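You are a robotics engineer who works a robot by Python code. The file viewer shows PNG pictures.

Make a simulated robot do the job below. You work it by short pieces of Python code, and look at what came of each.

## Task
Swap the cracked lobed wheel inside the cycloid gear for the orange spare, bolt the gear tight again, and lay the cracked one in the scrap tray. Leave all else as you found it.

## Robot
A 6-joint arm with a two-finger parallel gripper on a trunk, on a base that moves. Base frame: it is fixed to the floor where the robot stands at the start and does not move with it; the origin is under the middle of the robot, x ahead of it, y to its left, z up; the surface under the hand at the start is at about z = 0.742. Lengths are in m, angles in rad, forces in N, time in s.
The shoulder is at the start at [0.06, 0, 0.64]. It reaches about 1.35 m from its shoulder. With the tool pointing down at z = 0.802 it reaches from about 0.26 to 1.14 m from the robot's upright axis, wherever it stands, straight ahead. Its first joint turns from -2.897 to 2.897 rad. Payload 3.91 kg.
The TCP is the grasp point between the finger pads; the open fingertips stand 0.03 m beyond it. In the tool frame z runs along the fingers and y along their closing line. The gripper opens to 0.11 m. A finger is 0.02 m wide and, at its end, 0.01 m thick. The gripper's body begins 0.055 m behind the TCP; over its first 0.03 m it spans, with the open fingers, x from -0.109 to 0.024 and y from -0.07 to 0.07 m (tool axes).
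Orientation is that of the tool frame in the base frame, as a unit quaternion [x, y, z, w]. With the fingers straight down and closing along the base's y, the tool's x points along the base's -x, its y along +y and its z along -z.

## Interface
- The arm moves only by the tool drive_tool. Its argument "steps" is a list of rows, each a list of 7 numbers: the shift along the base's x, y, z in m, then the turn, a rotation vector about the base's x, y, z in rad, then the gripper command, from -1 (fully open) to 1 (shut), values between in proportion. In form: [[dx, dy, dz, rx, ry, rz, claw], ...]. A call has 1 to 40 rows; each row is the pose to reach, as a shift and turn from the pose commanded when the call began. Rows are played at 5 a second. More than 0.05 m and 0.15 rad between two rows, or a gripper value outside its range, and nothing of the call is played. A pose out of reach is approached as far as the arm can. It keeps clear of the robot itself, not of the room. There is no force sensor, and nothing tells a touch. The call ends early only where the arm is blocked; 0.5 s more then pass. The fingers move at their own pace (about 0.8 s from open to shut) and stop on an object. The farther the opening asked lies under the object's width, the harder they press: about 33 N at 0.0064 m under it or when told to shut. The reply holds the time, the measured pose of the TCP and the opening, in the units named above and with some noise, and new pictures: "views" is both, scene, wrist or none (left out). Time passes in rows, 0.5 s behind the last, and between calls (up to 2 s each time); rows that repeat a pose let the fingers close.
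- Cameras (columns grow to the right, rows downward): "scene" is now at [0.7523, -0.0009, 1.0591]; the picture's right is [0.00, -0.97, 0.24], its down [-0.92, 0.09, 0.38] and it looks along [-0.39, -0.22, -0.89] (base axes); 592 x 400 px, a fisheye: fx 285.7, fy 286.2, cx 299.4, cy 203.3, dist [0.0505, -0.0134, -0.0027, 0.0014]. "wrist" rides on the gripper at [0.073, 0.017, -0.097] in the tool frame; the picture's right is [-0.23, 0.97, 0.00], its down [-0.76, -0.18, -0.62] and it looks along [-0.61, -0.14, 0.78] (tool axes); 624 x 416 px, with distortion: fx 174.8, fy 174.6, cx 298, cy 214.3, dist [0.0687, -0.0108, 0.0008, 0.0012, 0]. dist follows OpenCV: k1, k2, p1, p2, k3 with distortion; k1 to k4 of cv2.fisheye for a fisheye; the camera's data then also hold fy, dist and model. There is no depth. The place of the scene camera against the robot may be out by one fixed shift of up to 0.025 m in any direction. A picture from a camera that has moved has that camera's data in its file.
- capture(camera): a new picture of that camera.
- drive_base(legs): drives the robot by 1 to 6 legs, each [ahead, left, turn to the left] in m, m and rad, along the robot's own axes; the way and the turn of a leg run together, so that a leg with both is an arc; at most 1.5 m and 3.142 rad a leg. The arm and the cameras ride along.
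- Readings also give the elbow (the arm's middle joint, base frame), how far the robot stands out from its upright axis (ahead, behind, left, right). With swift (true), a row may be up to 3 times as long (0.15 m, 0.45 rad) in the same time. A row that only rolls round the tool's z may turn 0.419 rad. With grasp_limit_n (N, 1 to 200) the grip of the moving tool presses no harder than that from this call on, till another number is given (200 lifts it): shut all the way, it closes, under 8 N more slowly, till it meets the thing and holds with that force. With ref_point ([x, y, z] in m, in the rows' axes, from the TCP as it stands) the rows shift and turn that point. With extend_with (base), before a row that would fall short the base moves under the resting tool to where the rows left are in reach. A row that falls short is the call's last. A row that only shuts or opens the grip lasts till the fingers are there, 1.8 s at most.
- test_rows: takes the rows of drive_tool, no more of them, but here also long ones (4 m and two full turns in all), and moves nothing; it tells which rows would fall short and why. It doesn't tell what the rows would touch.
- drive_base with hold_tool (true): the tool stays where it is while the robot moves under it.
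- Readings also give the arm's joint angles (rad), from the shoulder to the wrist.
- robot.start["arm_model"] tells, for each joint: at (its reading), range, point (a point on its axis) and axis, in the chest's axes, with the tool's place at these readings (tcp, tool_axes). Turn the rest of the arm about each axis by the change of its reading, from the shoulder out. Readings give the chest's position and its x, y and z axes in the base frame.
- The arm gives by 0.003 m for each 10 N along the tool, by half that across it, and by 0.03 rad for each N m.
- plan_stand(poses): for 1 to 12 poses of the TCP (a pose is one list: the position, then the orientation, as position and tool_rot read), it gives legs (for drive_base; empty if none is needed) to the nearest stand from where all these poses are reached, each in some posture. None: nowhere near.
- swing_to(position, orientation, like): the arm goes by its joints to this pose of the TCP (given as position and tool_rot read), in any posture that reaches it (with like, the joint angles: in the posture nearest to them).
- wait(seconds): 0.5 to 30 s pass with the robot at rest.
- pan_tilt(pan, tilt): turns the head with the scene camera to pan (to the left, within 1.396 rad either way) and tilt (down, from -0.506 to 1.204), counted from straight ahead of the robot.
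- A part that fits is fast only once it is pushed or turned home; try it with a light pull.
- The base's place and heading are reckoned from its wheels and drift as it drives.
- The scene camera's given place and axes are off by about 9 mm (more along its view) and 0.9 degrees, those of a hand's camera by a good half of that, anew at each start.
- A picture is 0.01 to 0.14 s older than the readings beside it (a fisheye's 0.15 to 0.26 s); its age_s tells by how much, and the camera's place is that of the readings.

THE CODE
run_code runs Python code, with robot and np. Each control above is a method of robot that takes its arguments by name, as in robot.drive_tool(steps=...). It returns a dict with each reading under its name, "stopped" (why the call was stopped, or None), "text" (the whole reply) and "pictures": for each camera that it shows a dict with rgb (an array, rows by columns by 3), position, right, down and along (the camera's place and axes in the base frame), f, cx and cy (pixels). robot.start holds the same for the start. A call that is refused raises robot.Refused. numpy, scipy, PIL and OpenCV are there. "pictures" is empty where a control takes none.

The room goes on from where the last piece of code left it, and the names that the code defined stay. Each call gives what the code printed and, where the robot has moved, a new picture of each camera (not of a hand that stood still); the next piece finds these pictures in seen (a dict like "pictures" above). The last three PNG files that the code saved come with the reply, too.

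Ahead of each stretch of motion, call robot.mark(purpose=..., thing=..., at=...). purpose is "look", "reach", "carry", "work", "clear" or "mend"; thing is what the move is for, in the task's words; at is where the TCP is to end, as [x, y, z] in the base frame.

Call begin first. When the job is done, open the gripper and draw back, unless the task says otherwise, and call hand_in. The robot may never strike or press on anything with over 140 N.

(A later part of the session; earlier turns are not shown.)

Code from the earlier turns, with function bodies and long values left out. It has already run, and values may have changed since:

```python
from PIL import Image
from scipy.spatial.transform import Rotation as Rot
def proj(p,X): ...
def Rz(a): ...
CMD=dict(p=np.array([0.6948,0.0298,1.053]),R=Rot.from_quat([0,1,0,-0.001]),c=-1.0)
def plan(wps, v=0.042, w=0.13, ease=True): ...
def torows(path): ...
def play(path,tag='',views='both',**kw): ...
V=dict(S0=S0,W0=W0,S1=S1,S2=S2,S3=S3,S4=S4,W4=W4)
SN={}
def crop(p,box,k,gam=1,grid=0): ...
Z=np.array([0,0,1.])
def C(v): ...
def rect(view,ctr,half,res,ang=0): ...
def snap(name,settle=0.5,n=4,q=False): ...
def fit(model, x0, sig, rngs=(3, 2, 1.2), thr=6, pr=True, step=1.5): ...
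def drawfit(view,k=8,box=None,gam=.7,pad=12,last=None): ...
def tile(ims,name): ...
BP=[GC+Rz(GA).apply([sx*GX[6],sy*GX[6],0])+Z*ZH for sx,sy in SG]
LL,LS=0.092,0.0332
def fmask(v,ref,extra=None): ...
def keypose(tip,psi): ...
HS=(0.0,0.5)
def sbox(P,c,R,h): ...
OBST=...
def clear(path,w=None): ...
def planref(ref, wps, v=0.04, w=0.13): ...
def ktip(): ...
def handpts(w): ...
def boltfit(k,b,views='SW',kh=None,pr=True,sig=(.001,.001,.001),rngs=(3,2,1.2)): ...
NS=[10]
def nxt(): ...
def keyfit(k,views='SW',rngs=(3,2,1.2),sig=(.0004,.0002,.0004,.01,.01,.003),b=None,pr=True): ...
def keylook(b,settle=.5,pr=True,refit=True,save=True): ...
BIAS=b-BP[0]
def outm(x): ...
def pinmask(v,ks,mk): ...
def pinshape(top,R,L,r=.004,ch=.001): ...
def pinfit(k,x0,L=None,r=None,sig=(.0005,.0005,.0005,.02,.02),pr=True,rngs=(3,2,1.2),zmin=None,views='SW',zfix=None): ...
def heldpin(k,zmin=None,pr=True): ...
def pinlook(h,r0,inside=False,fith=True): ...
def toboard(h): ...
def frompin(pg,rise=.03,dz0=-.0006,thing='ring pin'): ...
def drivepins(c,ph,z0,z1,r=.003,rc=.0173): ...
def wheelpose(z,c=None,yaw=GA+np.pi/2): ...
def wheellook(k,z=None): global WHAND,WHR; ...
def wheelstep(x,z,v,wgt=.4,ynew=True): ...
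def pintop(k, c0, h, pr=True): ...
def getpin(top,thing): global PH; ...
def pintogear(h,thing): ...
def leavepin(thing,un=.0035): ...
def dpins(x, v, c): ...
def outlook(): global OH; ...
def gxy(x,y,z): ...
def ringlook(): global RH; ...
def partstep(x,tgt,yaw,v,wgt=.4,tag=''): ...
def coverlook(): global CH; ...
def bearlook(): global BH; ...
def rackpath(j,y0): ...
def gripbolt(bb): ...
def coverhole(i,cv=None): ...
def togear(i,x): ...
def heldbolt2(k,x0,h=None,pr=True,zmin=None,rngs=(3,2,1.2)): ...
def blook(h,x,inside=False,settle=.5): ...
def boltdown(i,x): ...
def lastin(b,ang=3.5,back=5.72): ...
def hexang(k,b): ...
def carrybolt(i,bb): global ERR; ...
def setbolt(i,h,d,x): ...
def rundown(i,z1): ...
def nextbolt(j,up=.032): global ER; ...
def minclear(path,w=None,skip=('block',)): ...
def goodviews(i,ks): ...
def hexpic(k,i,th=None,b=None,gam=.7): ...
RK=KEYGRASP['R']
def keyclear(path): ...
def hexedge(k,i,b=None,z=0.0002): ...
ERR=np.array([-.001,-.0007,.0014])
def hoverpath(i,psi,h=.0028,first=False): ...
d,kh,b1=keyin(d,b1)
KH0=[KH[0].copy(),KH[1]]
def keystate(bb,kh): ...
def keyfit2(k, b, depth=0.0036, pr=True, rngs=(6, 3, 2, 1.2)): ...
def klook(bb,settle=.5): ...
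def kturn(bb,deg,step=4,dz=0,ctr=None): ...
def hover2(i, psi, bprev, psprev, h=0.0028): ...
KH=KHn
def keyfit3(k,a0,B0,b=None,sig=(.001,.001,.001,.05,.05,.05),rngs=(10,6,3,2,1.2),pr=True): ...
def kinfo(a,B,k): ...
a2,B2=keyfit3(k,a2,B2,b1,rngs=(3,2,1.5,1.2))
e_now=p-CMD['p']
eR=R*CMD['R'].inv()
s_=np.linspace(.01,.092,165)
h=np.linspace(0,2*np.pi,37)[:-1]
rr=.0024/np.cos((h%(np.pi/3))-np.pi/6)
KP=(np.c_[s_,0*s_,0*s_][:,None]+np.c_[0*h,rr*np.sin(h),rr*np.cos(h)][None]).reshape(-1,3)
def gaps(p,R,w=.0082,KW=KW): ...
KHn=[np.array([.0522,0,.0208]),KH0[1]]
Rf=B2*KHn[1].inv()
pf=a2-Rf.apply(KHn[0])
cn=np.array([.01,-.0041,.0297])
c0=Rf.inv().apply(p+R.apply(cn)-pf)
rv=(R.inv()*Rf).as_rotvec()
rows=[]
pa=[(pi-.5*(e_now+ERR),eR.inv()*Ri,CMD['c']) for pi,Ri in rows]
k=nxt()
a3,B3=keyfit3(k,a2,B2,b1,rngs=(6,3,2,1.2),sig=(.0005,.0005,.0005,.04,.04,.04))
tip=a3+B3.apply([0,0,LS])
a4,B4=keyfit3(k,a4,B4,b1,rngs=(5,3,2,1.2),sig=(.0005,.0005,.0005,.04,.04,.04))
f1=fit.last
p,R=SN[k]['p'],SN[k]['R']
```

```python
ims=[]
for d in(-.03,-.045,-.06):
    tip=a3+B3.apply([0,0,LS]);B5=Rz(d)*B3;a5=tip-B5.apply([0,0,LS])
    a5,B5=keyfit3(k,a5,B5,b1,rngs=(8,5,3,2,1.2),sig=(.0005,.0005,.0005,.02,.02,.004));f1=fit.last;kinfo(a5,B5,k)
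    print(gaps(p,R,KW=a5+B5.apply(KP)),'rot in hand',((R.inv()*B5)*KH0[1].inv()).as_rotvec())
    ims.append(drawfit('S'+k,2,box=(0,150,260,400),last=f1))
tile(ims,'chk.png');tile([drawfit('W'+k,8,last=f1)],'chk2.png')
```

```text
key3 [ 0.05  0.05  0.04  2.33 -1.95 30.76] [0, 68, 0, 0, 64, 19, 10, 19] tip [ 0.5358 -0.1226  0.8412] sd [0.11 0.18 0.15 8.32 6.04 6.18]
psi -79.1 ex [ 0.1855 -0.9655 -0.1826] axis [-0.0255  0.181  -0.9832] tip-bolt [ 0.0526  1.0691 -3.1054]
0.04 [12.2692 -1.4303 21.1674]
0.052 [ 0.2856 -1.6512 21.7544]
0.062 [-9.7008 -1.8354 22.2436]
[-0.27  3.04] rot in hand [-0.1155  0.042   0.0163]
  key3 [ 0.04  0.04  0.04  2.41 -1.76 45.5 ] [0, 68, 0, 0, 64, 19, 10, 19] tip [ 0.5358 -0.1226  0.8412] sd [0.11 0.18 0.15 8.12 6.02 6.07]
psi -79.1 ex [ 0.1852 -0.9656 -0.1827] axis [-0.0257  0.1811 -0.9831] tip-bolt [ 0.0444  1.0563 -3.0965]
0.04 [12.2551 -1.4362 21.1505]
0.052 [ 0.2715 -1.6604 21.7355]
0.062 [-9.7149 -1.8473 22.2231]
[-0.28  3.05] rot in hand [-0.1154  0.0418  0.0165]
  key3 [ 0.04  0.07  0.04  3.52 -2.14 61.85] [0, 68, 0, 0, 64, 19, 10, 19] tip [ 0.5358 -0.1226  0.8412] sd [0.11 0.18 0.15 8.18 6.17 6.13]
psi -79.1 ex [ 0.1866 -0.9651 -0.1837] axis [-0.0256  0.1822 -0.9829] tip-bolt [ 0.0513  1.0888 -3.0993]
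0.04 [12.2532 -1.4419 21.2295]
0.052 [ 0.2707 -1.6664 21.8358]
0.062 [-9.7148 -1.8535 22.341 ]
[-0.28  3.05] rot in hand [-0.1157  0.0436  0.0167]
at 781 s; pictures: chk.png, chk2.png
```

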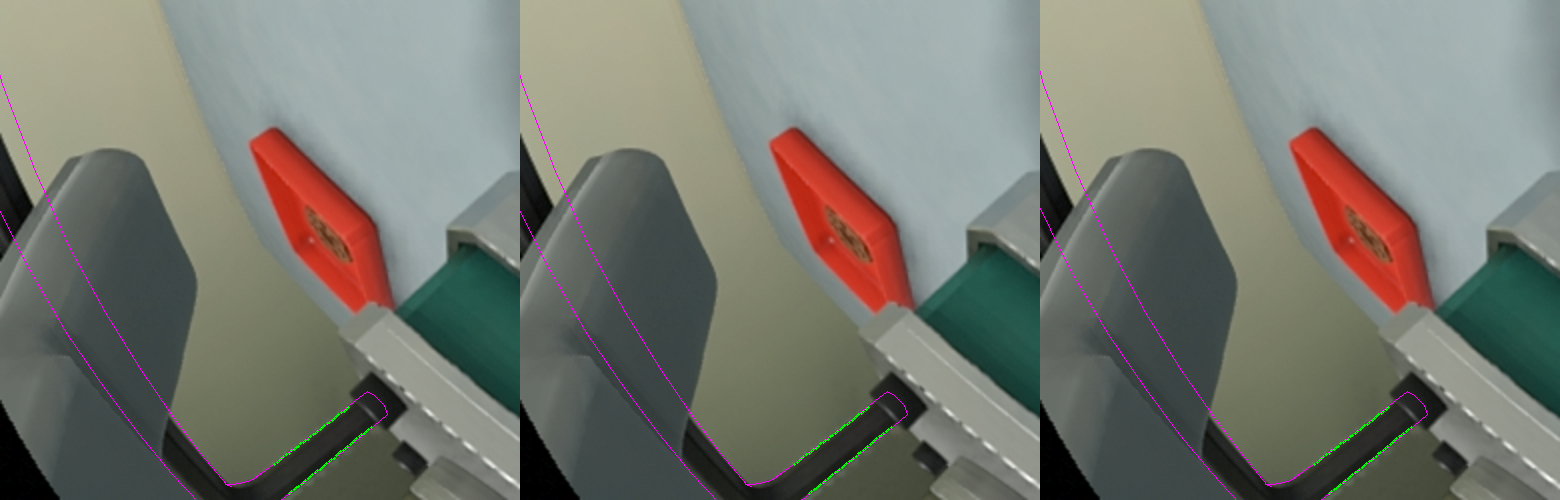

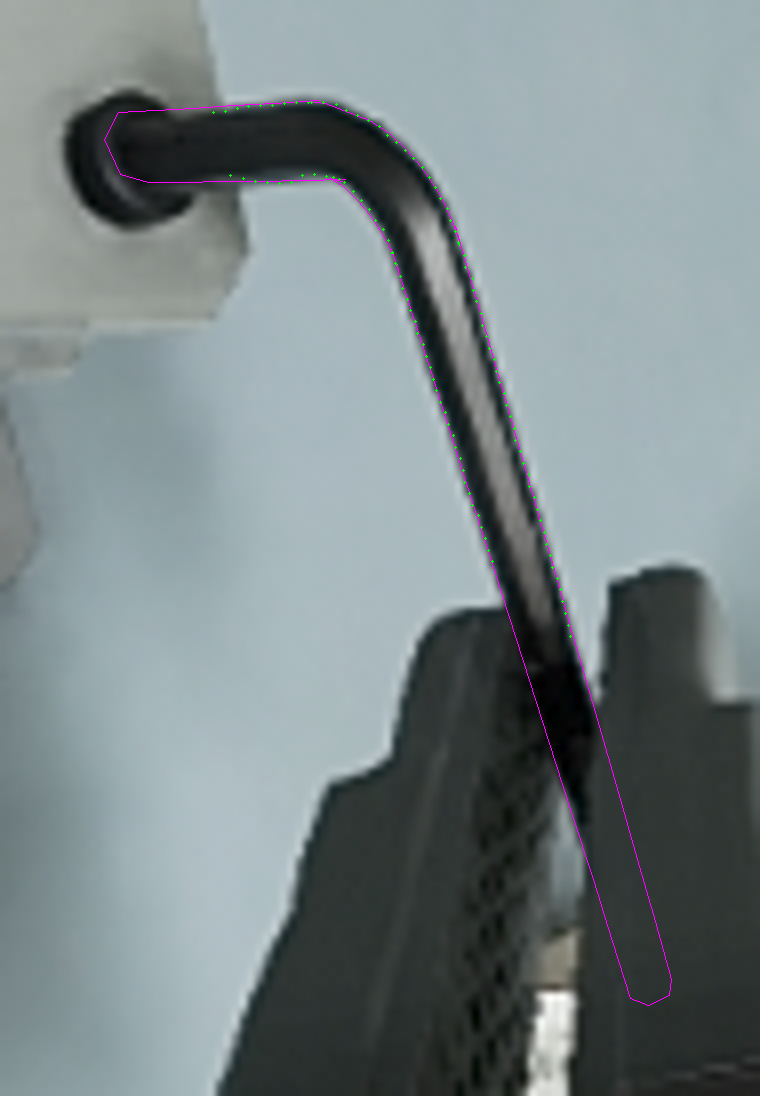

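```python
_fmask=fmask
def fmask(v,ref,extra=None):
    m=_fmask(v,ref,extra)
    if v[0]!='S': return m
    return lambda P:m(P)|((P[:,0]<45)&(P[:,1]<248-1.2*np.maximum(P[:,0]-14,0))&(P[:,0]>1.5))
tip=a3+B3.apply([0,0,LS]);B5=Rz(-.025)*B3;a5=tip-B5.apply([0,0,LS])
a5,B5=keyfit3(k,a5,B5,b1,rngs=(8,5,3,2,1.2),sig=(.0005,.0005,.0005,.03,.03,.02));f1=fit.last;kinfo(a5,B5,k)
print(gaps(p,R,KW=a5+B5.apply(KP)),'rot in hand',((R.inv()*B5)*KH0[1].inv()).as_rotvec())
tile([drawfit('S'+k,3,box=(0,150,260,400),last=f1),drawfit('W'+k,6,last=f1)],'chk.png')
```

```text
key3 [ -0.31  -0.67  -0.36 -33.52  17.13   2.25] [19, 69, 0, 0, 66, 18, 10, 19] tip [ 0.5354 -0.1233  0.8408] sd [0.09 0.05 0.14 2.99 5.26 2.24]
psi -80.7 ex [ 0.1596 -0.9756 -0.1507] axis [-0.0401  0.1462 -0.9884] tip-bolt [-0.2989  0.3423 -3.4994]
0.04 [12.5848 -1.1296 19.8469]
0.052 [ 0.5856 -1.2291 19.9418]
0.062 [-9.4138 -1.312  20.0208]
[0.27 2.74] rot in hand [-0.095   0.0017  0.0036]
at 781 s; pictures: chk.png
```

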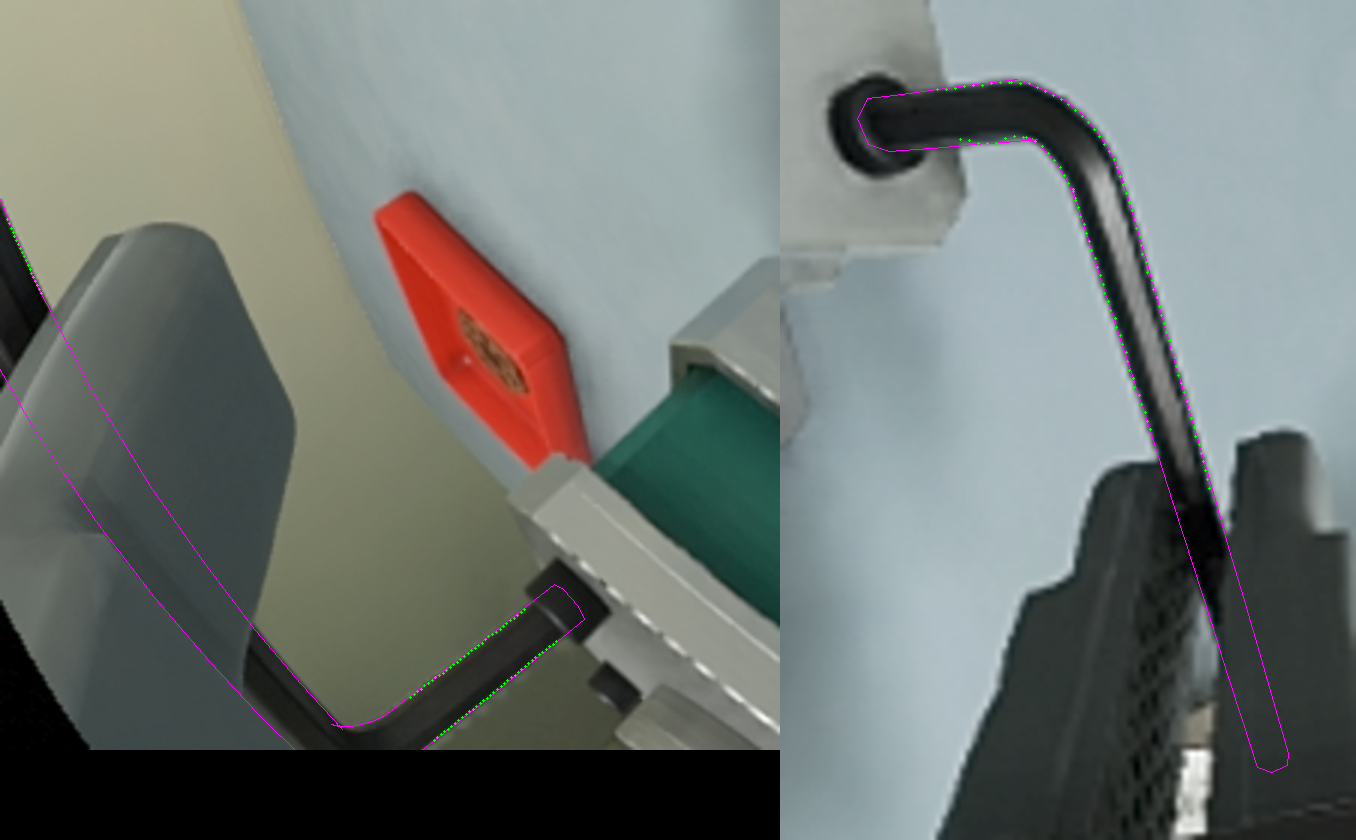

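```python
KHs=KH
def strokeclear(i,p0,p1,depth=.0039):
    out={}
    for psi in np.arange(p0,p1-1,-4.):
        pp,RR=keypose(BP[i]-Z*depth,np.radians(psi))
        for n,P in handpts(.0045).items():
            X=pp+RR.apply(P)
            for o,b in OBST.items():
                d=sbox(X,*b).min()
                if d<out.get((n,o),(.02,))[0]: out[n,o]=(d,psi)
    return {k:(round(v[0]*1e3,1),v[1]) for k,v in out.items()}
for gz in(.0205,.022,.0242):
    KH=[np.array([.0524,0,gz]),KH0[1]];print(gz)
    for i,p0,p1 in((0,-20,-92),(1,-10,-92),(2,34,-92),(3,0,-92)): print('  ',i,strokeclear(i,p0,p1))
KH=KHs
print(RK)
```

```text
0.0205
   0 {}
   1 {('body', 'gear'): (np.float64(13.1), np.float64(-66.0)), ('fingers', 'hub'): (np.float64(1.2), np.float64(-90.0)), ('body', 'b3'): (np.float64(7.9), np.float64(-70.0)), ('fingers', 'b0'): (np.float64(15.5), np.float64(-82.0)), ('body', 'hub'): (np.float64(17.8), np.float64(-70.0)), ('fingers', 'gear'): (np.float64(19.6), np.float64(-86.0))}
   2 {('fingers', 'hub'): (np.float64(0.1), np.float64(-66.0)), ('body', 'gear'): (np.float64(13.1), np.float64(26.0)), ('body', 'b0'): (np.float64(8.3), np.float64(22.0)), ('fingers', 'b1'): (np.float64(14.4), np.float64(-10.0)), ('body', 'hub'): (np.float64(17.6), np.float64(18.0)), ('fingers', 'gear'): (np.float64(19.6), np.float64(-6.0)), ('fingers', 'b3'): (np.float64(15.5), np.float64(-82.0))}
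   3 {('fingers', 'gear'): (np.float64(19.6), np.float64(0.0)), ('fingers', 'hub'): (np.float64(0.1), np.float64(0.0)), ('fingers', 'b0'): (np.float64(14.4), np.float64(-8.0))}
0.022
   0 {}
   1 {('body', 'gear'): (np.float64(13.8), np.float64(-66.0)), ('fingers', 'hub'): (np.float64(1.9), np.float64(-90.0)), ('body', 'b3'): (np.float64(8.9), np.float64(-70.0)), ('fingers', 'b0'): (np.float64(16.2), np.float64(-78.0)), ('body', 'hub'): (np.float64(19.1), np.float64(-70.0))}
   2 {('fingers', 'hub'): (np.float64(0.8), np.float64(-26.0)), ('body', 'gear'): (np.float64(13.8), np.float64(22.0)), ('body', 'b0'): (np.float64(9.2), np.float64(22.0)), ('fingers', 'b1'): (np.float64(15.2), np.float64(-10.0)), ('body', 'hub'): (np.float64(19.0), np.float64(18.0)), ('fingers', 'b3'): (np.float64(16.2), np.float64(-78.0))}
   3 {('fingers', 'hub'): (np.float64(1.0), np.float64(0.0)), ('fingers', 'b0'): (np.float64(15.2), np.float64(-8.0))}
0.0242
   0 {}
   1 {('fingers', 'hub'): (np.float64(3.0), np.float64(-86.0)), ('body', 'gear'): (np.float64(14.9), np.float64(-66.0)), ('body', 'b3'): (np.float64(10.6), np.float64(-70.0)), ('fingers', 'b0'): (np.float64(17.1), np.float64(-90.0))}
   2 {('fingers', 'hub'): (np.float64(1.9), np.float64(-26.0)), ('body', 'gear'): (np.float64(14.9), np.float64(22.0)), ('body', 'b0'): (np.float64(10.7), np.float64(22.0)), ('fingers', 'b1'): (np.float64(16.2), np.float64(-6.0)), ('fingers', 'b3'): (np.float64(17.1), np.float64(-90.0))}
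   3 {('fingers', 'hub'): (np.float64(2.9), np.float64(0.0)), ('fingers', 'b0'): (np.float64(16.2), np.float64(-8.0))}
Rotation.from_matrix(array([[-0.1715, -0.8532,  0.4926],
                            [-0.9852,  0.1485, -0.0857],
                            [-0.    , -0.5   , -0.866 ]]))
at 781 s; pictures: none, as the robot has not moved
```

```python
KHn=[np.array([.0524,-.0004,.022]),KH0[1]];Rf=B5*KHn[1].inv();pf=a5-Rf.apply(KHn[0]);e_now=p-CMD['p'];eR=R*CMD['R'].inv()
pc=pf-.5*(e_now+ERR);Rc=eR.inv()*Rf
pa=plan([(pc,Rc,None,.002,.05)])
for q in pa: print(gaps(q[0]+.5*(e_now+ERR),eR*q[1],KW=a5+B5.apply(KP)))
pa+=[(pc,Rc,CMD['c'])]*2+[(pc,Rc,1.)]*2
robot.mark(purpose='mend',thing='grip the hex key anew',at=list(pc))
play(pa,'regrip3',views=None,grasp_limit_n=200);k=nxt();snap(k,.5)
a6,B6=keyfit3(k,a5,B5,b1,rngs=(8,5,3,2,1.2),sig=(.0005,.0005,.0005,.03,.03,.02));f1=fit.last;kinfo(a6,B6,k)
p,R=SN[k]['p'],SN[k]['R'];print('rot in hand',((R.inv()*B6)*KH0[1].inv()).as_rotvec())
tile([drawfit('S'+k,3,box=(0,150,260,400),last=f1),drawfit('W'+k,6,last=f1)],'chk.png')
```

```text
[0.27 2.83]
[0.66 2.55]
[0.96 2.32]
222 regrip3 t 782.8 pos [0.5276, -0.1837, 0.8776] rot [0.588, 0.638, 0.418, 0.27] w 0.0042 stopped None
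   err [-0.0008 -0.0006  0.0014] [-0.0005  0.0028  0.0003] q [0.658, -0.284, 0.0, 2.393, 1.34, 0.775, -0.086]
183 t 783.3 true [ 0.5276 -0.1843  0.8773] err mm [-0.8  -1.27  1.12] mrad [-1.5  0.6 -0.8] w 0.0042 [0.658, -0.284, 0.0, 2.393, 1.34, 0.775, -0.086]
  key3 [ 0.01  0.11  0.26 -7.54 13.92 13.89] [9, 82, 4, 3, 60, 23, 10, 19] tip [ 0.5354 -0.1232  0.841 ] sd [0.06 0.04 0.09 2.   3.05 2.52]
psi -80.0 ex [ 0.171  -0.9744 -0.1457] axis [-0.0558  0.1381 -0.9889] tip-bolt [-0.2856  0.449  -3.2435]
0.04 [13.1071  0.0266 22.2479]
0.052 [ 1.1075  0.0804 22.3387]
0.062 [-8.8921  0.1253 22.4144]
rot in hand [ 0.0161  0.0021 -0.0099]
at 783 s; pictures: scene, wrist, chk.png
```

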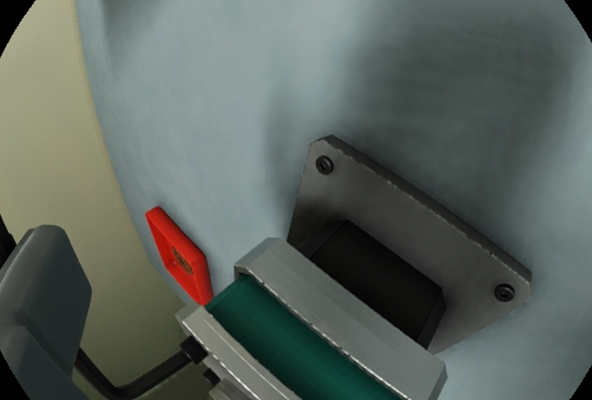

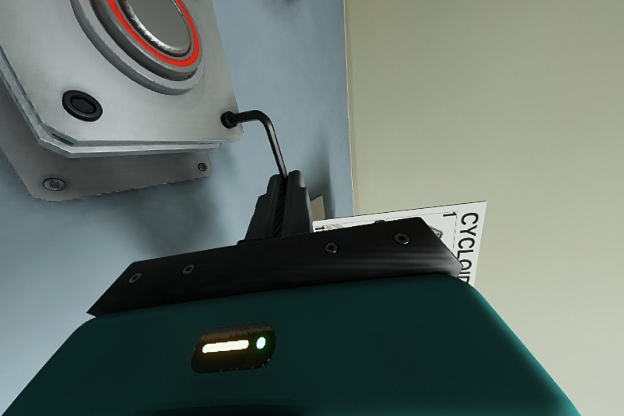

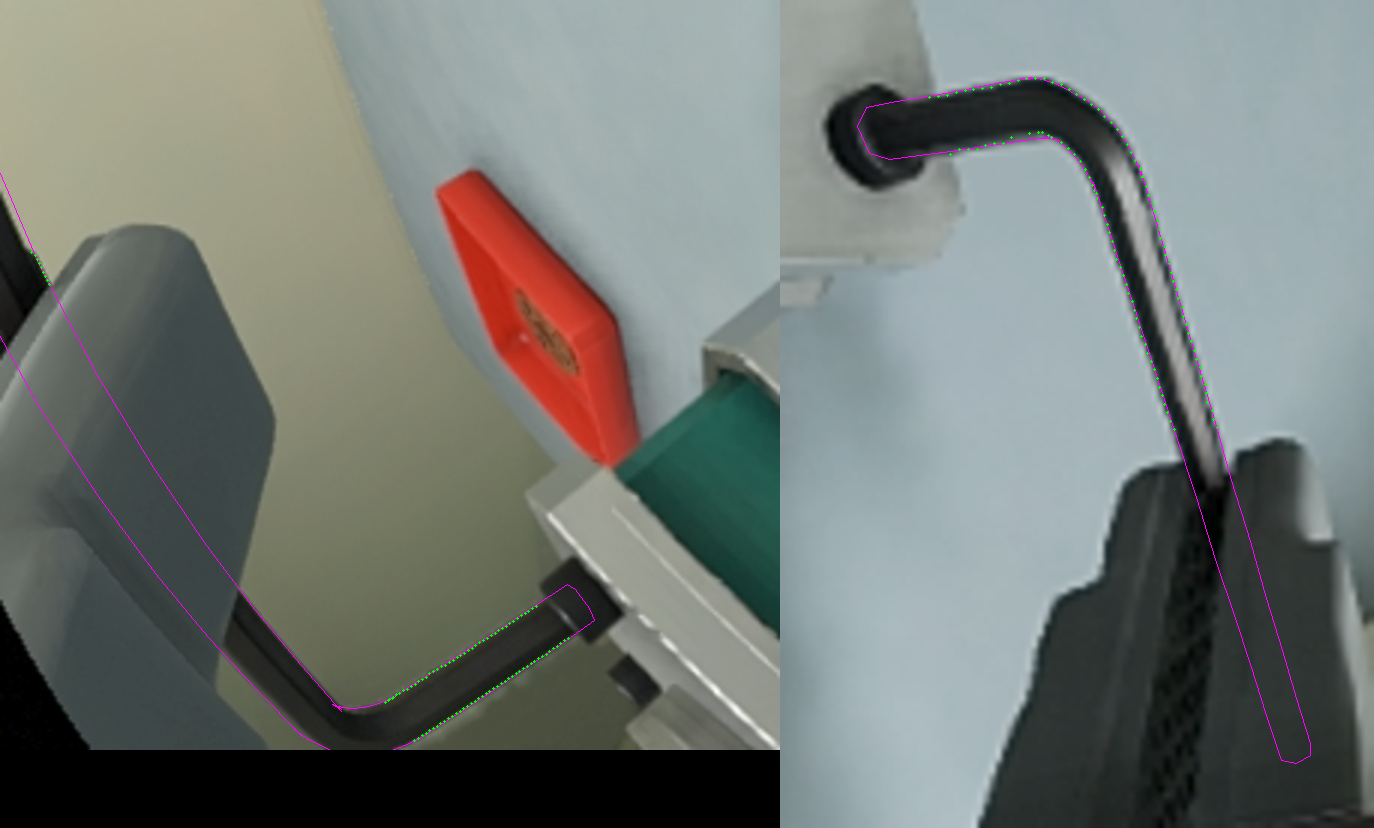

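```python
KH=[R.inv().apply(a6-p),R.inv()*B6]
def hover2(i,psi,bprev,psprev,h=.0028):
    # unload and straighten in the socket, lift out, go over to bolt i
    bb=BP[i]+BIAS;p1,R1=keypose(bb,np.radians(psi));k=str(NS[0])
    tip=SN[k]['p']+SN[k]['R'].apply(ktip());cur=np.r_[bprev[:2],tip[2]]-ERR
    _,R0_=keypose(cur,np.radians(psprev))
    wp=[(cur,R0_,None,.003,.07),(np.r_[cur[:2],bb[2]+.004],None,None,.0035),(np.r_[cur[:2],bb[2]+.023],None,None,.012),(bb-ERR+Z*.025,R1,None,.025,.125)]
    wp+=[(bb-ERR+Z*.009,None,None,.013),(bb-ERR+Z*h,None,None,.004)]
    pa=planref(ktip(),wp);clear(pa,.005);keyclear(pa[6:-3]);return pa,bb
B0END=-81.
pa,bb=hover2(2,33.5,b1,-82);print(len(pa),robot.test_rows(steps=torows(pa))['text'][:200])
robot.mark(purpose='carry',thing='hex key to the next bolt',at=list(pa[-1][0]))
play(pa,'to b2',views=None);d,kh,b1=keylook(bb,.8);print(kh[0]*1e3,(kh[1]*KH0[1].inv()).as_rotvec()*1e3)
k=str(NS[0]);tile([drawfit('S'+k,3,box=(0,150,260,400),last=keylook.kf),drawfit('W'+k,6,last=keylook.kf)],'chk.png')
```

```text
{('fingers', 'gear'): 26, ('fingers', 'hub'): 21, ('fingers', 'b1'): 28, ('body', 'gear'): 20, ('body', 'b0'): 23}
key {'gear': 19, 'hub': 9, 'pins': 27, 'b0': 14, 'b2': 16}
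29 every row is in reach
223 to b2 t 789.6 pos [0.5359, -0.033, 0.8918] rot [-0.243, 0.826, 0.489, -0.142] w 0.004 stopped None
   err [-0.001  -0.0005  0.0023] [ 0.0007 -0.0035 -0.0055] q [0.312, 0.093, 0.0, 2.002, 0.637, 1.92, -0.949]
184 t 790.4 true [ 0.5361 -0.032   0.8907] err mm [-0.83  0.44  1.29] mrad [ 1.8 -2.9 -6.1] w 0.004 [0.312, 0.093, 0.0, 2.002, 0.637, 1.918, -0.949]
  key shift in hand mm/mrad [ -0.    -0.05  -0.66  -6.07 -11.69   4.7 ] axis [ 0.0009  0.0077 -1.    ] psi 32.4
bolt shift [0.51 0.36 0.14] sd [0.05 0.03 0.03] [48, 40]
  tip-bolt mm [-0.41  1.42  2.55] rigid [-0.29  1.19  2.37]
[53.1376  0.0274 21.9088] [10.1114 -9.631  -5.0975]
at 790 s; pictures: scene, wrist, k184.png, chk.png
```

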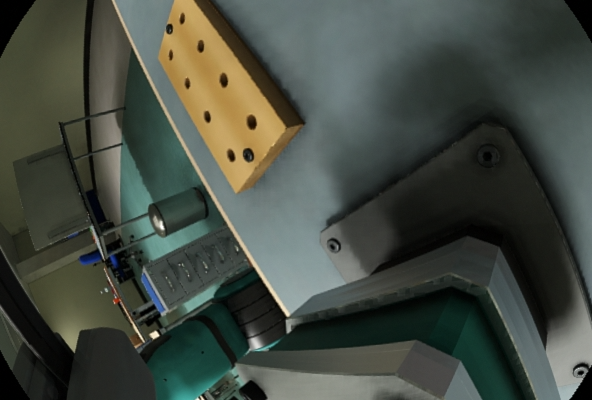

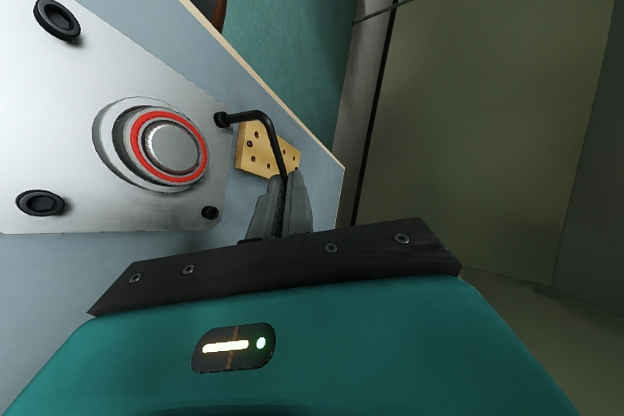

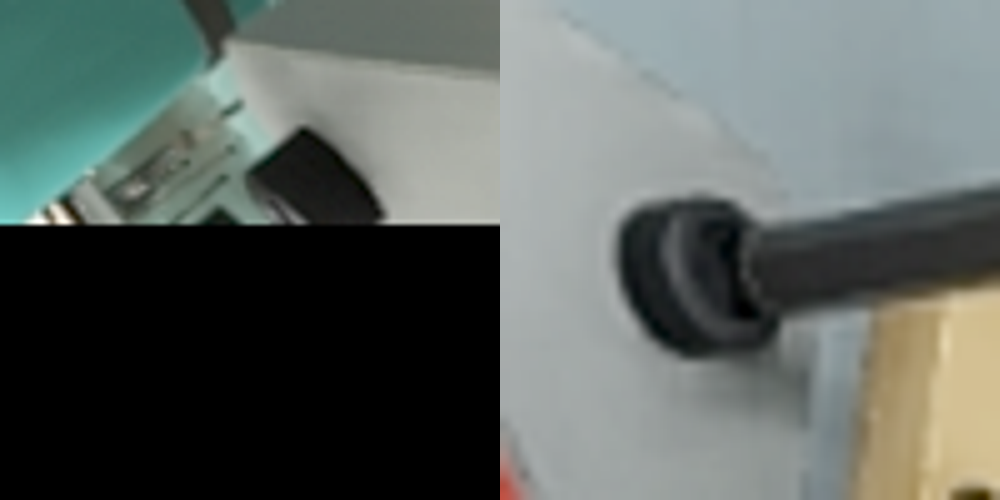

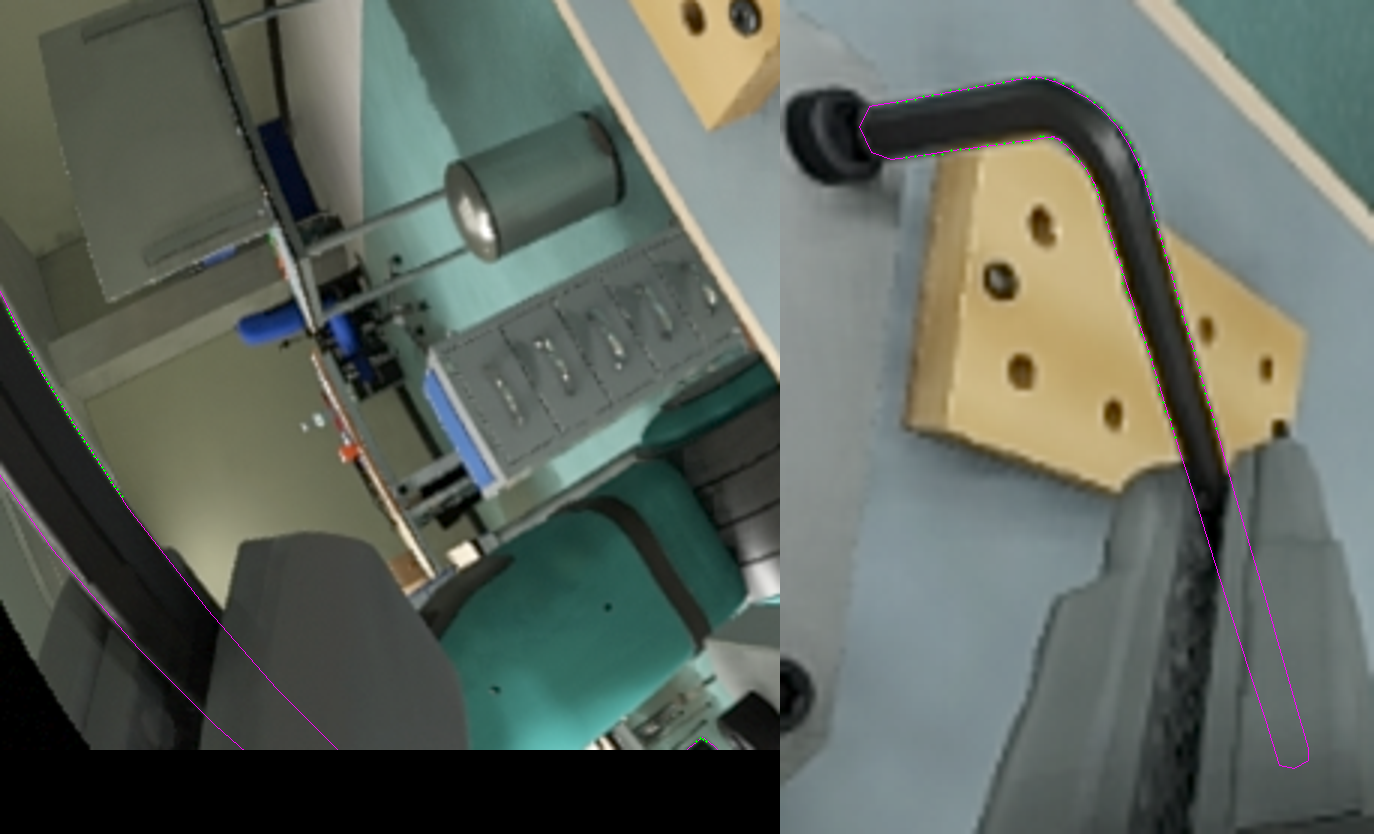

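```python
for kk in ['10','17','22','25','28','174','175','177','180','181','182','183','184']:
    c=V['S'+kk];r=SN[kk]['r'];Rt=Rot.from_quat(r['tool_rot']);pt=np.array(r['position'])
    print(kk,Rt.inv().apply(np.array(c['position'])-pt).round(4),Rt.inv().apply(c['along']).round(3),Rt.inv().apply(c['right']).round(3),r['joint angles'])
print(SN['184']['r']['text']); print(HS)
```

```text
10 [-0.0469 -0.0399 -0.0123] [ 0.477 -0.282  0.832] [ 0.    -0.947 -0.322] [0.672, -0.269, 0.0, 2.349, 1.299, 0.885, -0.265]
17 [-0.0451 -0.0388 -0.0118] [ 0.479 -0.283  0.831] [-0.    -0.947 -0.323] [0.632, 0.03, 0.0, 2.082, 1.0, 1.515, -0.595]
22 [-0.0464 -0.0393 -0.0115] [ 0.477 -0.282  0.833] [ 0.002 -0.947 -0.321] [0.487, 0.044, 0.0, 2.068, 0.983, 1.548, -0.616]
25 [-0.045  -0.0405 -0.0119] [ 0.476 -0.283  0.832] [ 0.001 -0.947 -0.323] [0.522, -0.049, 0.0, 2.169, 0.946, 1.59, -0.646]
28 [-0.0468 -0.0398 -0.0127] [ 0.478 -0.283  0.831] [ 0.001 -0.946 -0.323] [0.634, 0.003, 0.0, 2.115, 0.873, 1.688, -0.707]
174 [-0.0454 -0.0406 -0.0127] [ 0.477 -0.285  0.831] [-0.001 -0.946 -0.323] [0.222, -0.251, 0.0, 2.066, -0.003, 1.325, -0.051]
175 [-0.0467 -0.0391 -0.0127] [ 0.479 -0.286  0.83 ] [-0.002 -0.946 -0.325] [0.679, -0.093, 0.0, 2.197, 1.143, 1.267, -0.452]
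177 [-0.0455 -0.0403 -0.0132] [ 0.48  -0.285  0.83 ] [ 0.001 -0.946 -0.325] [0.688, -0.185, 0.0, 2.302, 1.258, 1.049, -0.382]
180 [-0.0461 -0.0397 -0.012 ] [ 0.478 -0.284  0.831] [-0.001 -0.946 -0.323] [0.557, -0.387, 0.0, 2.452, 1.405, 0.463, -0.105]
181 [-0.0455 -0.04   -0.0135] [ 0.48  -0.285  0.83 ] [-0.001 -0.946 -0.325] [0.579, -0.36, 0.0, 2.435, 1.388, 0.545, -0.14]
182 [-0.0459 -0.0401 -0.0122] [ 0.477 -0.285  0.831] [-0.002 -0.946 -0.323] [0.634, -0.281, 0.0, 2.354, 1.176, 0.757, 0.065]
183 [-0.046  -0.0407 -0.0126] [ 0.478 -0.283  0.831] [ 0.001 -0.946 -0.323] [0.658, -0.284, 0.0, 2.393, 1.34, 0.775, -0.086]
184 [-0.0461 -0.0409 -0.0114] [ 0.479 -0.284  0.83 ] [-0.001 -0.946 -0.323] [0.312, 0.093, 0.0, 2.002, 0.637, 1.918, -0.949]
t: 790.4
position: [0.5358, -0.033, 0.8918]
tool_rot: [-0.242, 0.826, 0.489, -0.141]
gripper_width: 0.004
joint angles: [0.312, 0.093, 0.0, 2.002, 0.637, 1.918, -0.949]
elbow: [0.1539, -0.0325, 1.2257]
robot x, y, heading: [-0.0008, 0.0012, 0.003]
stands out: [0.699, 0.305, 0.305, 0.305]
chest position: [0.0624, -0.001, 0.6386]
chest axes: [[1.0, 0.0, -0.0032], [0.0, 1.0, 0.0006], [0.0032, -0.0006, 1.0]]
head pan, tilt: [-0.33, 0.499]
(-0.33, 0.5)
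at 790 s; pictures: none, as the robot has not moved
```

```python
for kk in ['183','184']:
    c=V['S'+kk];print({q:v for q,v in c.items() if q not in('rgb','r')},c['rgb'].shape)
    p,R=SN[kk]['p'],SN[kk]['R'];print(proj(C('S'+kk),p+R.apply([[0,0,.03],[0,-.01,.03],[.05,0,.022]])))
tile([crop(V['S183'],(0,0,592,400),1,.7),crop(V['S184'],(0,0,592,400),1,.7),crop(V['S25'],(0,0,592,400),1,.7)],'chk.png')
```

```text
{'position': array([ 0.5033, -0.2297,  0.8427]), 'right': array([-0.766 , -0.0319, -0.6421]), 'down': array([-0.4399,  0.7543,  0.4873]), 'along': array([ 0.4688,  0.6557, -0.5918]), 'f': 285.7, 'cx': 299.4, 'cy': 203.3, 'fy': 286.2, 'dist': array([ 0.0505, -0.0134, -0.0027,  0.0014]), 'model': 'fisheye', 'age_s': 0.255} (400, 592, 3)
[[ 35.8782 262.3837]
 [ 68.9293 257.2107]
 [111.6891 396.1686]]
{'position': array([ 0.5908, -0.0332,  0.8616]), 'right': array([ 0.4009, -0.6213, -0.6732]), 'down': array([-0.5672, -0.7454,  0.3502]), 'along': array([-0.7195,  0.2414, -0.6512]), 'f': 285.7, 'cx': 299.4, 'cy': 203.3, 'fy': 286.2, 'dist': array([ 0.0505, -0.0134, -0.0027,  0.0014]), 'model': 'fisheye', 'age_s': 0.253} (400, 592, 3)
[[ 88.6174 355.406 ]
 [127.8983 351.1263]
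 [163.9916 453.163 ]]
at 790 s; pictures: chk.png
```

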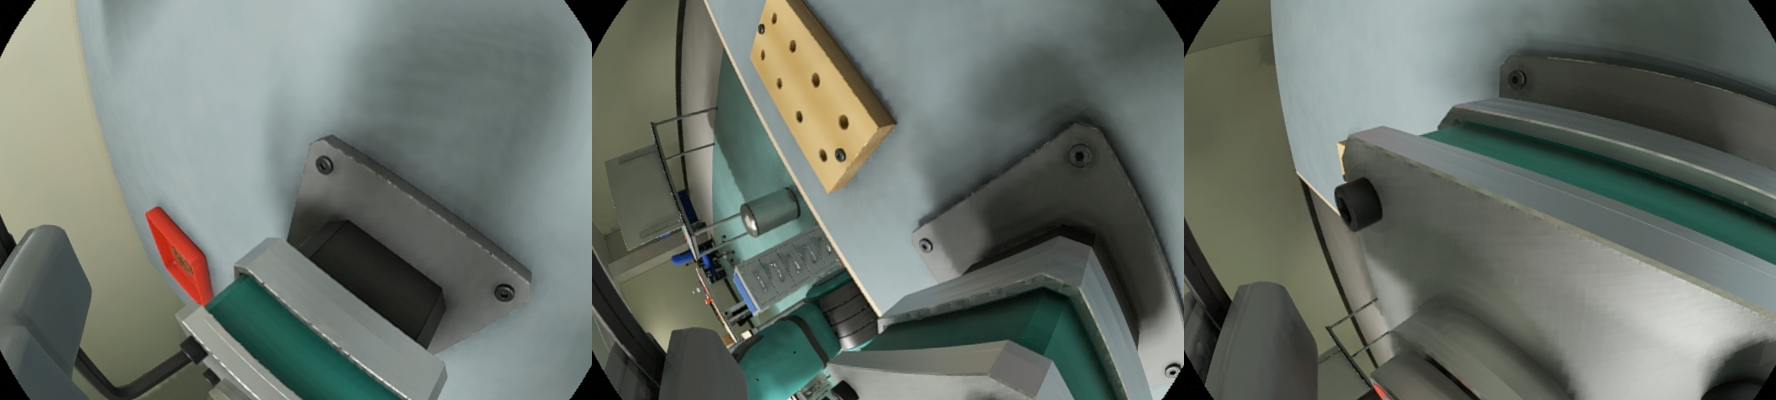

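```python
print(b1,BP[2],BIAS)
KH=kh
e=SN[str(NS[0])]['p']-CMD['p'];cor_=-d+.5*(e-ERR);print(cor_*1e3)
def keyin2(d,bb,depth=.0037,dpsi=0):
    e=SN[str(NS[0])]['p']-CMD['p'];cor_=-d+.5*(e-ERR);t0=CMD['p']+CMD['R'].apply(ktip())
    t1=t0+[cor_[0],cor_[1],0];zf=cor_[2]-depth;R1=Rz(np.radians(dpsi))*CMD['R']
    pa=planref(ktip(),[(t1+Z*min(0,cor_[2]+.0015),R1,None,.003),(t1+Z*zf,None,None,.0014)])
    robot.mark(purpose='work',thing='hex key into the bolt',at=list(pa[-1][0]));play(pa,'insert',views=None)
    return klook(bb)
kh,ps=keyin2(d,b1,dpsi=.8)
k=str(NS[0]);tile([drawfit('S'+k,3,box=(0,150,300,400),last=klook.kf),drawfit('W'+k,6,last=klook.kf)],'chk.png')
```

```text
[ 0.4814 -0.0456  0.8443] [ 0.4811 -0.0457  0.8438] [-0.0002 -0.0003  0.0004]
[ 0.4977 -0.8492 -2.6053]
224 insert t 791.5 pos [0.536, -0.0334, 0.887] rot [-0.248, 0.823, 0.489, -0.147] w 0.0044 stopped None
   err [-0.0012 -0.0009  0.0038] [ 0.0027  0.0007 -0.0048] q [0.309, 0.101, 0.0, 2.002, 0.625, 1.922, -0.962]
185 t 792.0 true [ 0.5363 -0.0326  0.8863] err mm [-0.89 -0.06  3.11] mrad [ 2.4  2.9 -4.3] w 0.0044 [0.309, 0.101, 0.0, 2.002, 0.625, 1.923, -0.96]
  key2 [-0.37 -0.01  0.06 -4.63  0.39 -6.67] [52, 0, 0, 0, 61, 26, 10, 19] tip-bolt [-0.37 -0.01 -1.57]
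  >> cmd psi 33.6 key psi 32.7 lag -0.9 | tcp lag tang 0.48 rad 0.43 z 1.71 mm | yaw lag -4.3 mrad | grip pt [ 1.16 -0.1  21.72] tilt tang -4 rad 0 mrad
at 792 s; pictures: scene, wrist, k185.png, chk.png
```

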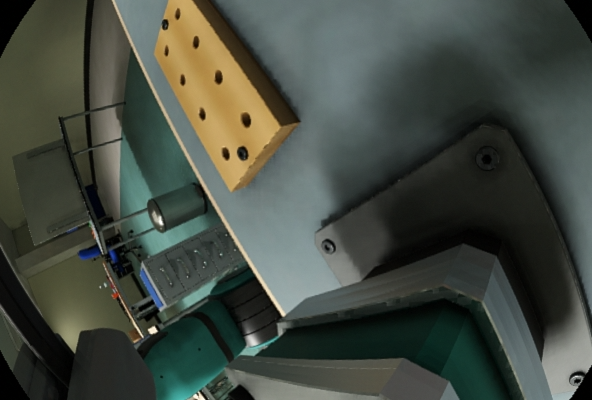

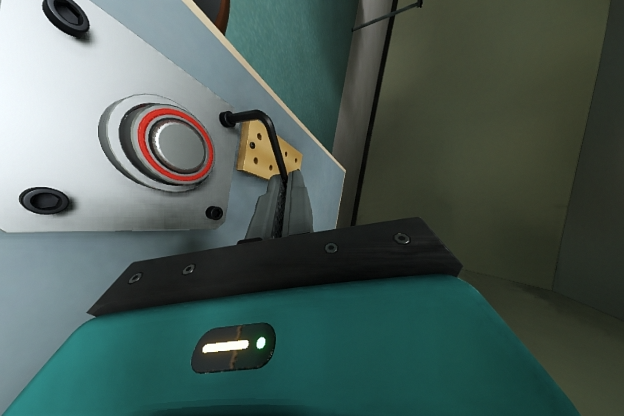

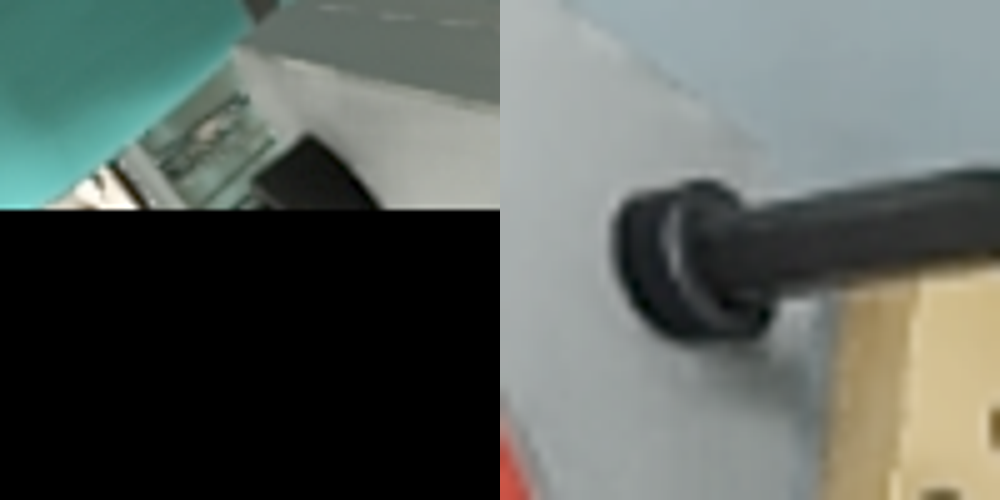

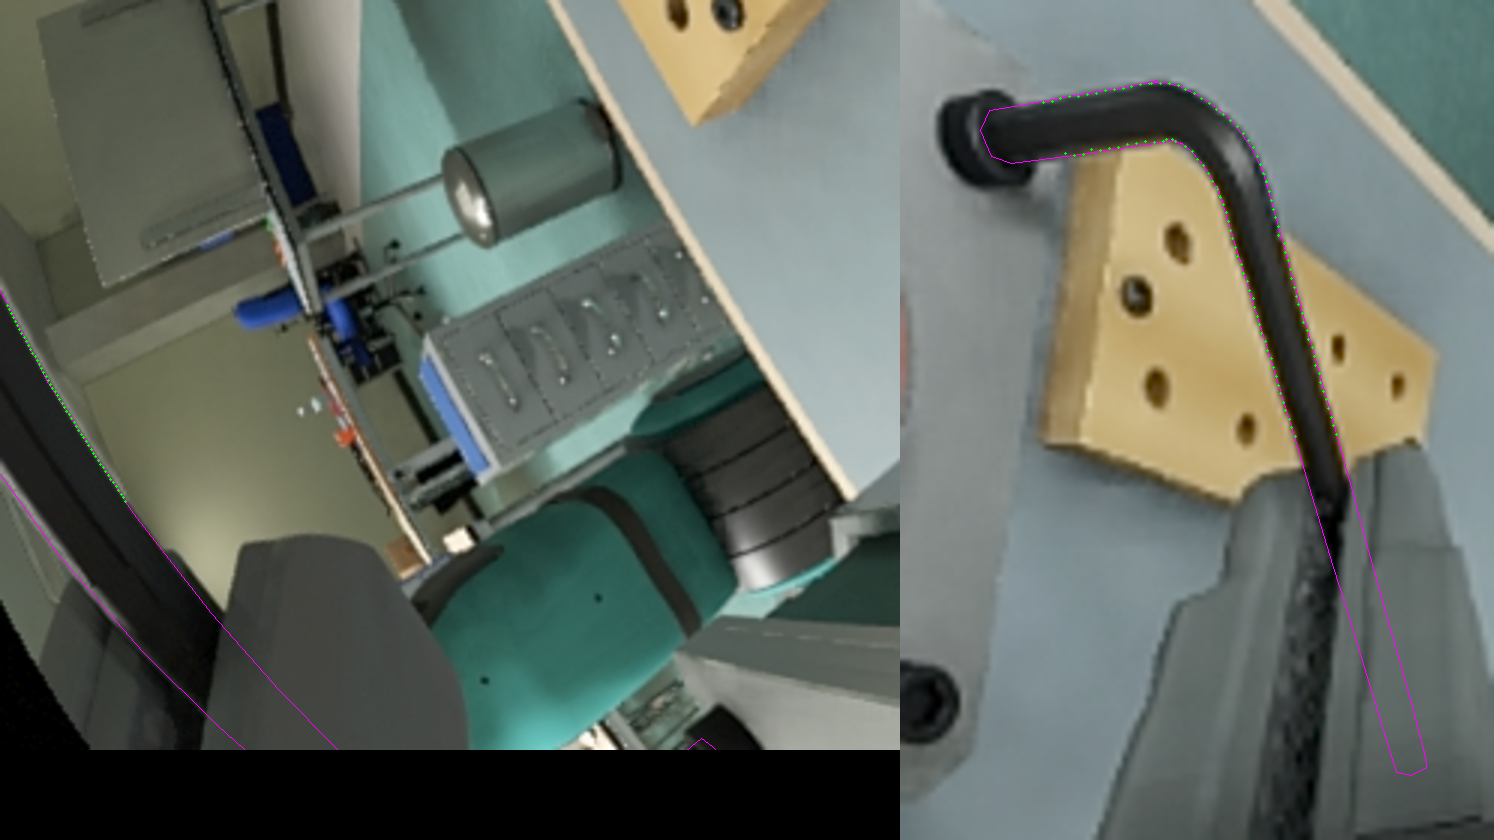

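```python
k=str(NS[0]);kk=keyfit(k,b=b1);f0=fit.last
for vs in('SW','W'):
    bb2=boltfit(k,b1,views=vs,kh=kk,sig=(.0005,.0005,.0002));tip=SN[k]['p']+SN[k]['R'].apply(kk[0]+kk[1].apply([0,0,LS]));print(vs,(tip-bb2)*1e3)
    if vs=='SW': fb=fit.last
ims=[drawfit('S'+k,8,last=fb,pad=4),drawfit('W'+k,16,last=fb,pad=6)]
for v in('W184','W185'):
    u=proj(C(v),b1)[0].astype(int);ims.append(crop(V[v],(u[0]-14,u[1]-14,u[0]+14,u[1]+14),16,.45))
tile(ims,'chk.png')
best=[]
for v in V:
    try:
        if v[0]!='S' or int(v[1:])<160: continue
        c=C(v);dd=BP[2]-c['position'];u=proj(c,BP[2])[0]
        if dd@np.array(c['along'])>0 and 20<u[0]<570 and 20<u[1]<380: best.append((round(np.linalg.norm(dd),3),round(-dd[2]/np.linalg.norm(dd),2),v))
    except Exception as e: pass
print(sorted(best))
```

```text
key shift in hand mm/mrad [ -0.06   0.01   0.06 -20.08  -4.59   5.87] axis [-0.0184  0.0235 -0.9996] psi 32.9
bolt shift [-0.08 -0.07  0.01] sd [0.05 0.03 0.03] [34, 38]
SW [-0.745   0.9155 -1.5407]
bolt shift [-0.04 -0.17 -0.08] sd [0.08 0.16 0.21] [38]
W [-0.7822  1.0204 -1.4493]
[(np.float64(0.055), np.float64(0.73), 'S161'), (np.float64(0.07), np.float64(0.57), 'S160'), (np.float64(0.077), np.float64(0.57), 'S166'), (np.float64(0.093), np.float64(0.42), 'S168'), (np.float64(0.095), np.float64(0.45), 'S167'), (np.float64(0.099), np.float64(0.76), 'S165'), (np.float64(0.104), np.float64(0.38), 'S169'), (np.float64(0.104), np.float64(0.79), 'S164'), (np.float64(0.12), np.float64(0.6), 'S170'), (np.float64(0.126), np.float64(0.82), 'S173'), (np.float64(0.147), np.float64(0.75), 'S174')]
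at 792 s; pictures: chk.png
```

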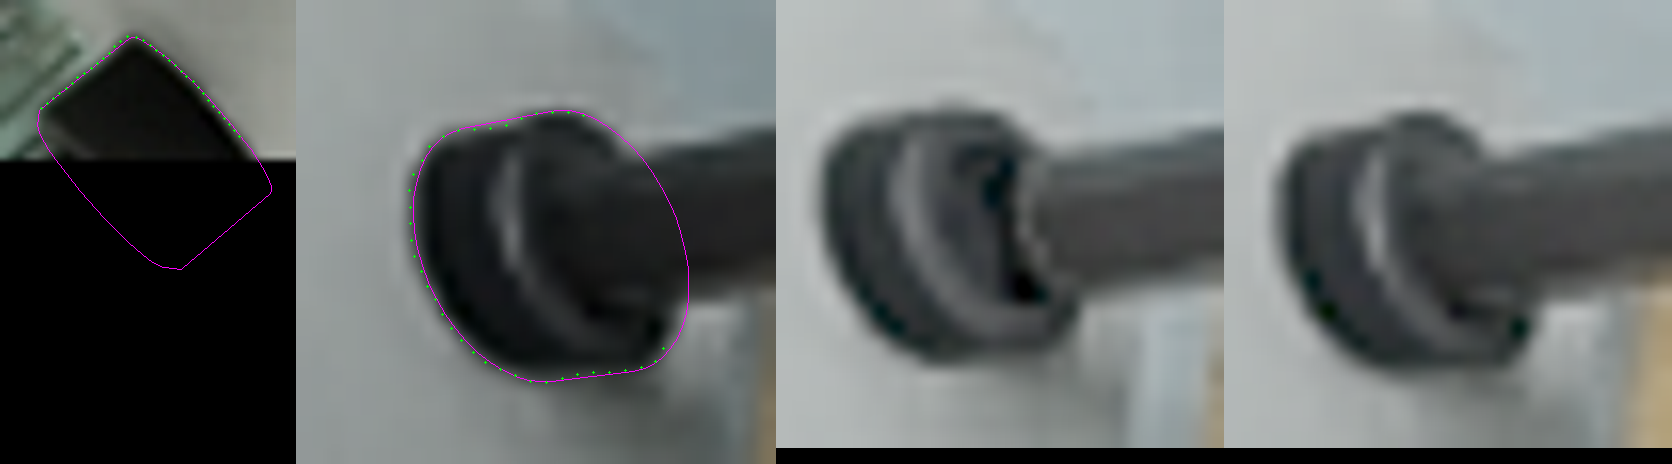

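```python
tile([hexedge(kk,2) for kk in('161','164','165','173','174')],'chk.png')
for kk in ('160','161','164','165','166','173','174'): print(kk,SN[kk]['r']['t'],SN[kk]['p'])
for kk in ('184','185'):
    print(kk,((SN[kk]['p']+SN[kk]['R'].apply(ktip())-b1)*1e3).round(2))
def rimg(v,b,z):
    a=np.log(rect(v,b+Z*z,.007,.00004).mean(2)+10);lo,hi=np.percentile(a,[1,70]);return Image.fromarray((255*np.clip((a-lo)/(hi-lo),0,1)).astype(np.uint8)).convert('RGB')
tile([rimg('W184',b1,0),rimg('W185',b1,0),rimg('W175',BP[0]+BIAS,0),rimg('W184',BP[0],0),rimg('W185',BP[0],0)],'chk2.png')
```

```text
161 2 35.4 strength 0.29
164 2 3.6 strength 0.04
165 2 32.3 strength 0.08
173 2 32.1 strength 0.27
174 2 33.0 strength 0.07
160 684.2 [ 0.4816 -0.0458  0.8689]
161 691.7 [ 0.4822 -0.0468  0.8689]
164 706.0 [ 0.4694 -0.1131  0.9115]
165 707.7 [ 0.4692 -0.1125  0.9044]
166 710.4 [ 0.4692 -0.1118  0.8732]
173 761.7 [ 0.4909 -0.0974  0.9319]
174 761.1 [ 0.4909 -0.0974  0.9319]
184 [-0.41  1.42  2.55]
185 [-0.21 -0.01 -1.63]
at 792 s; pictures: chk.png, chk2.png
```

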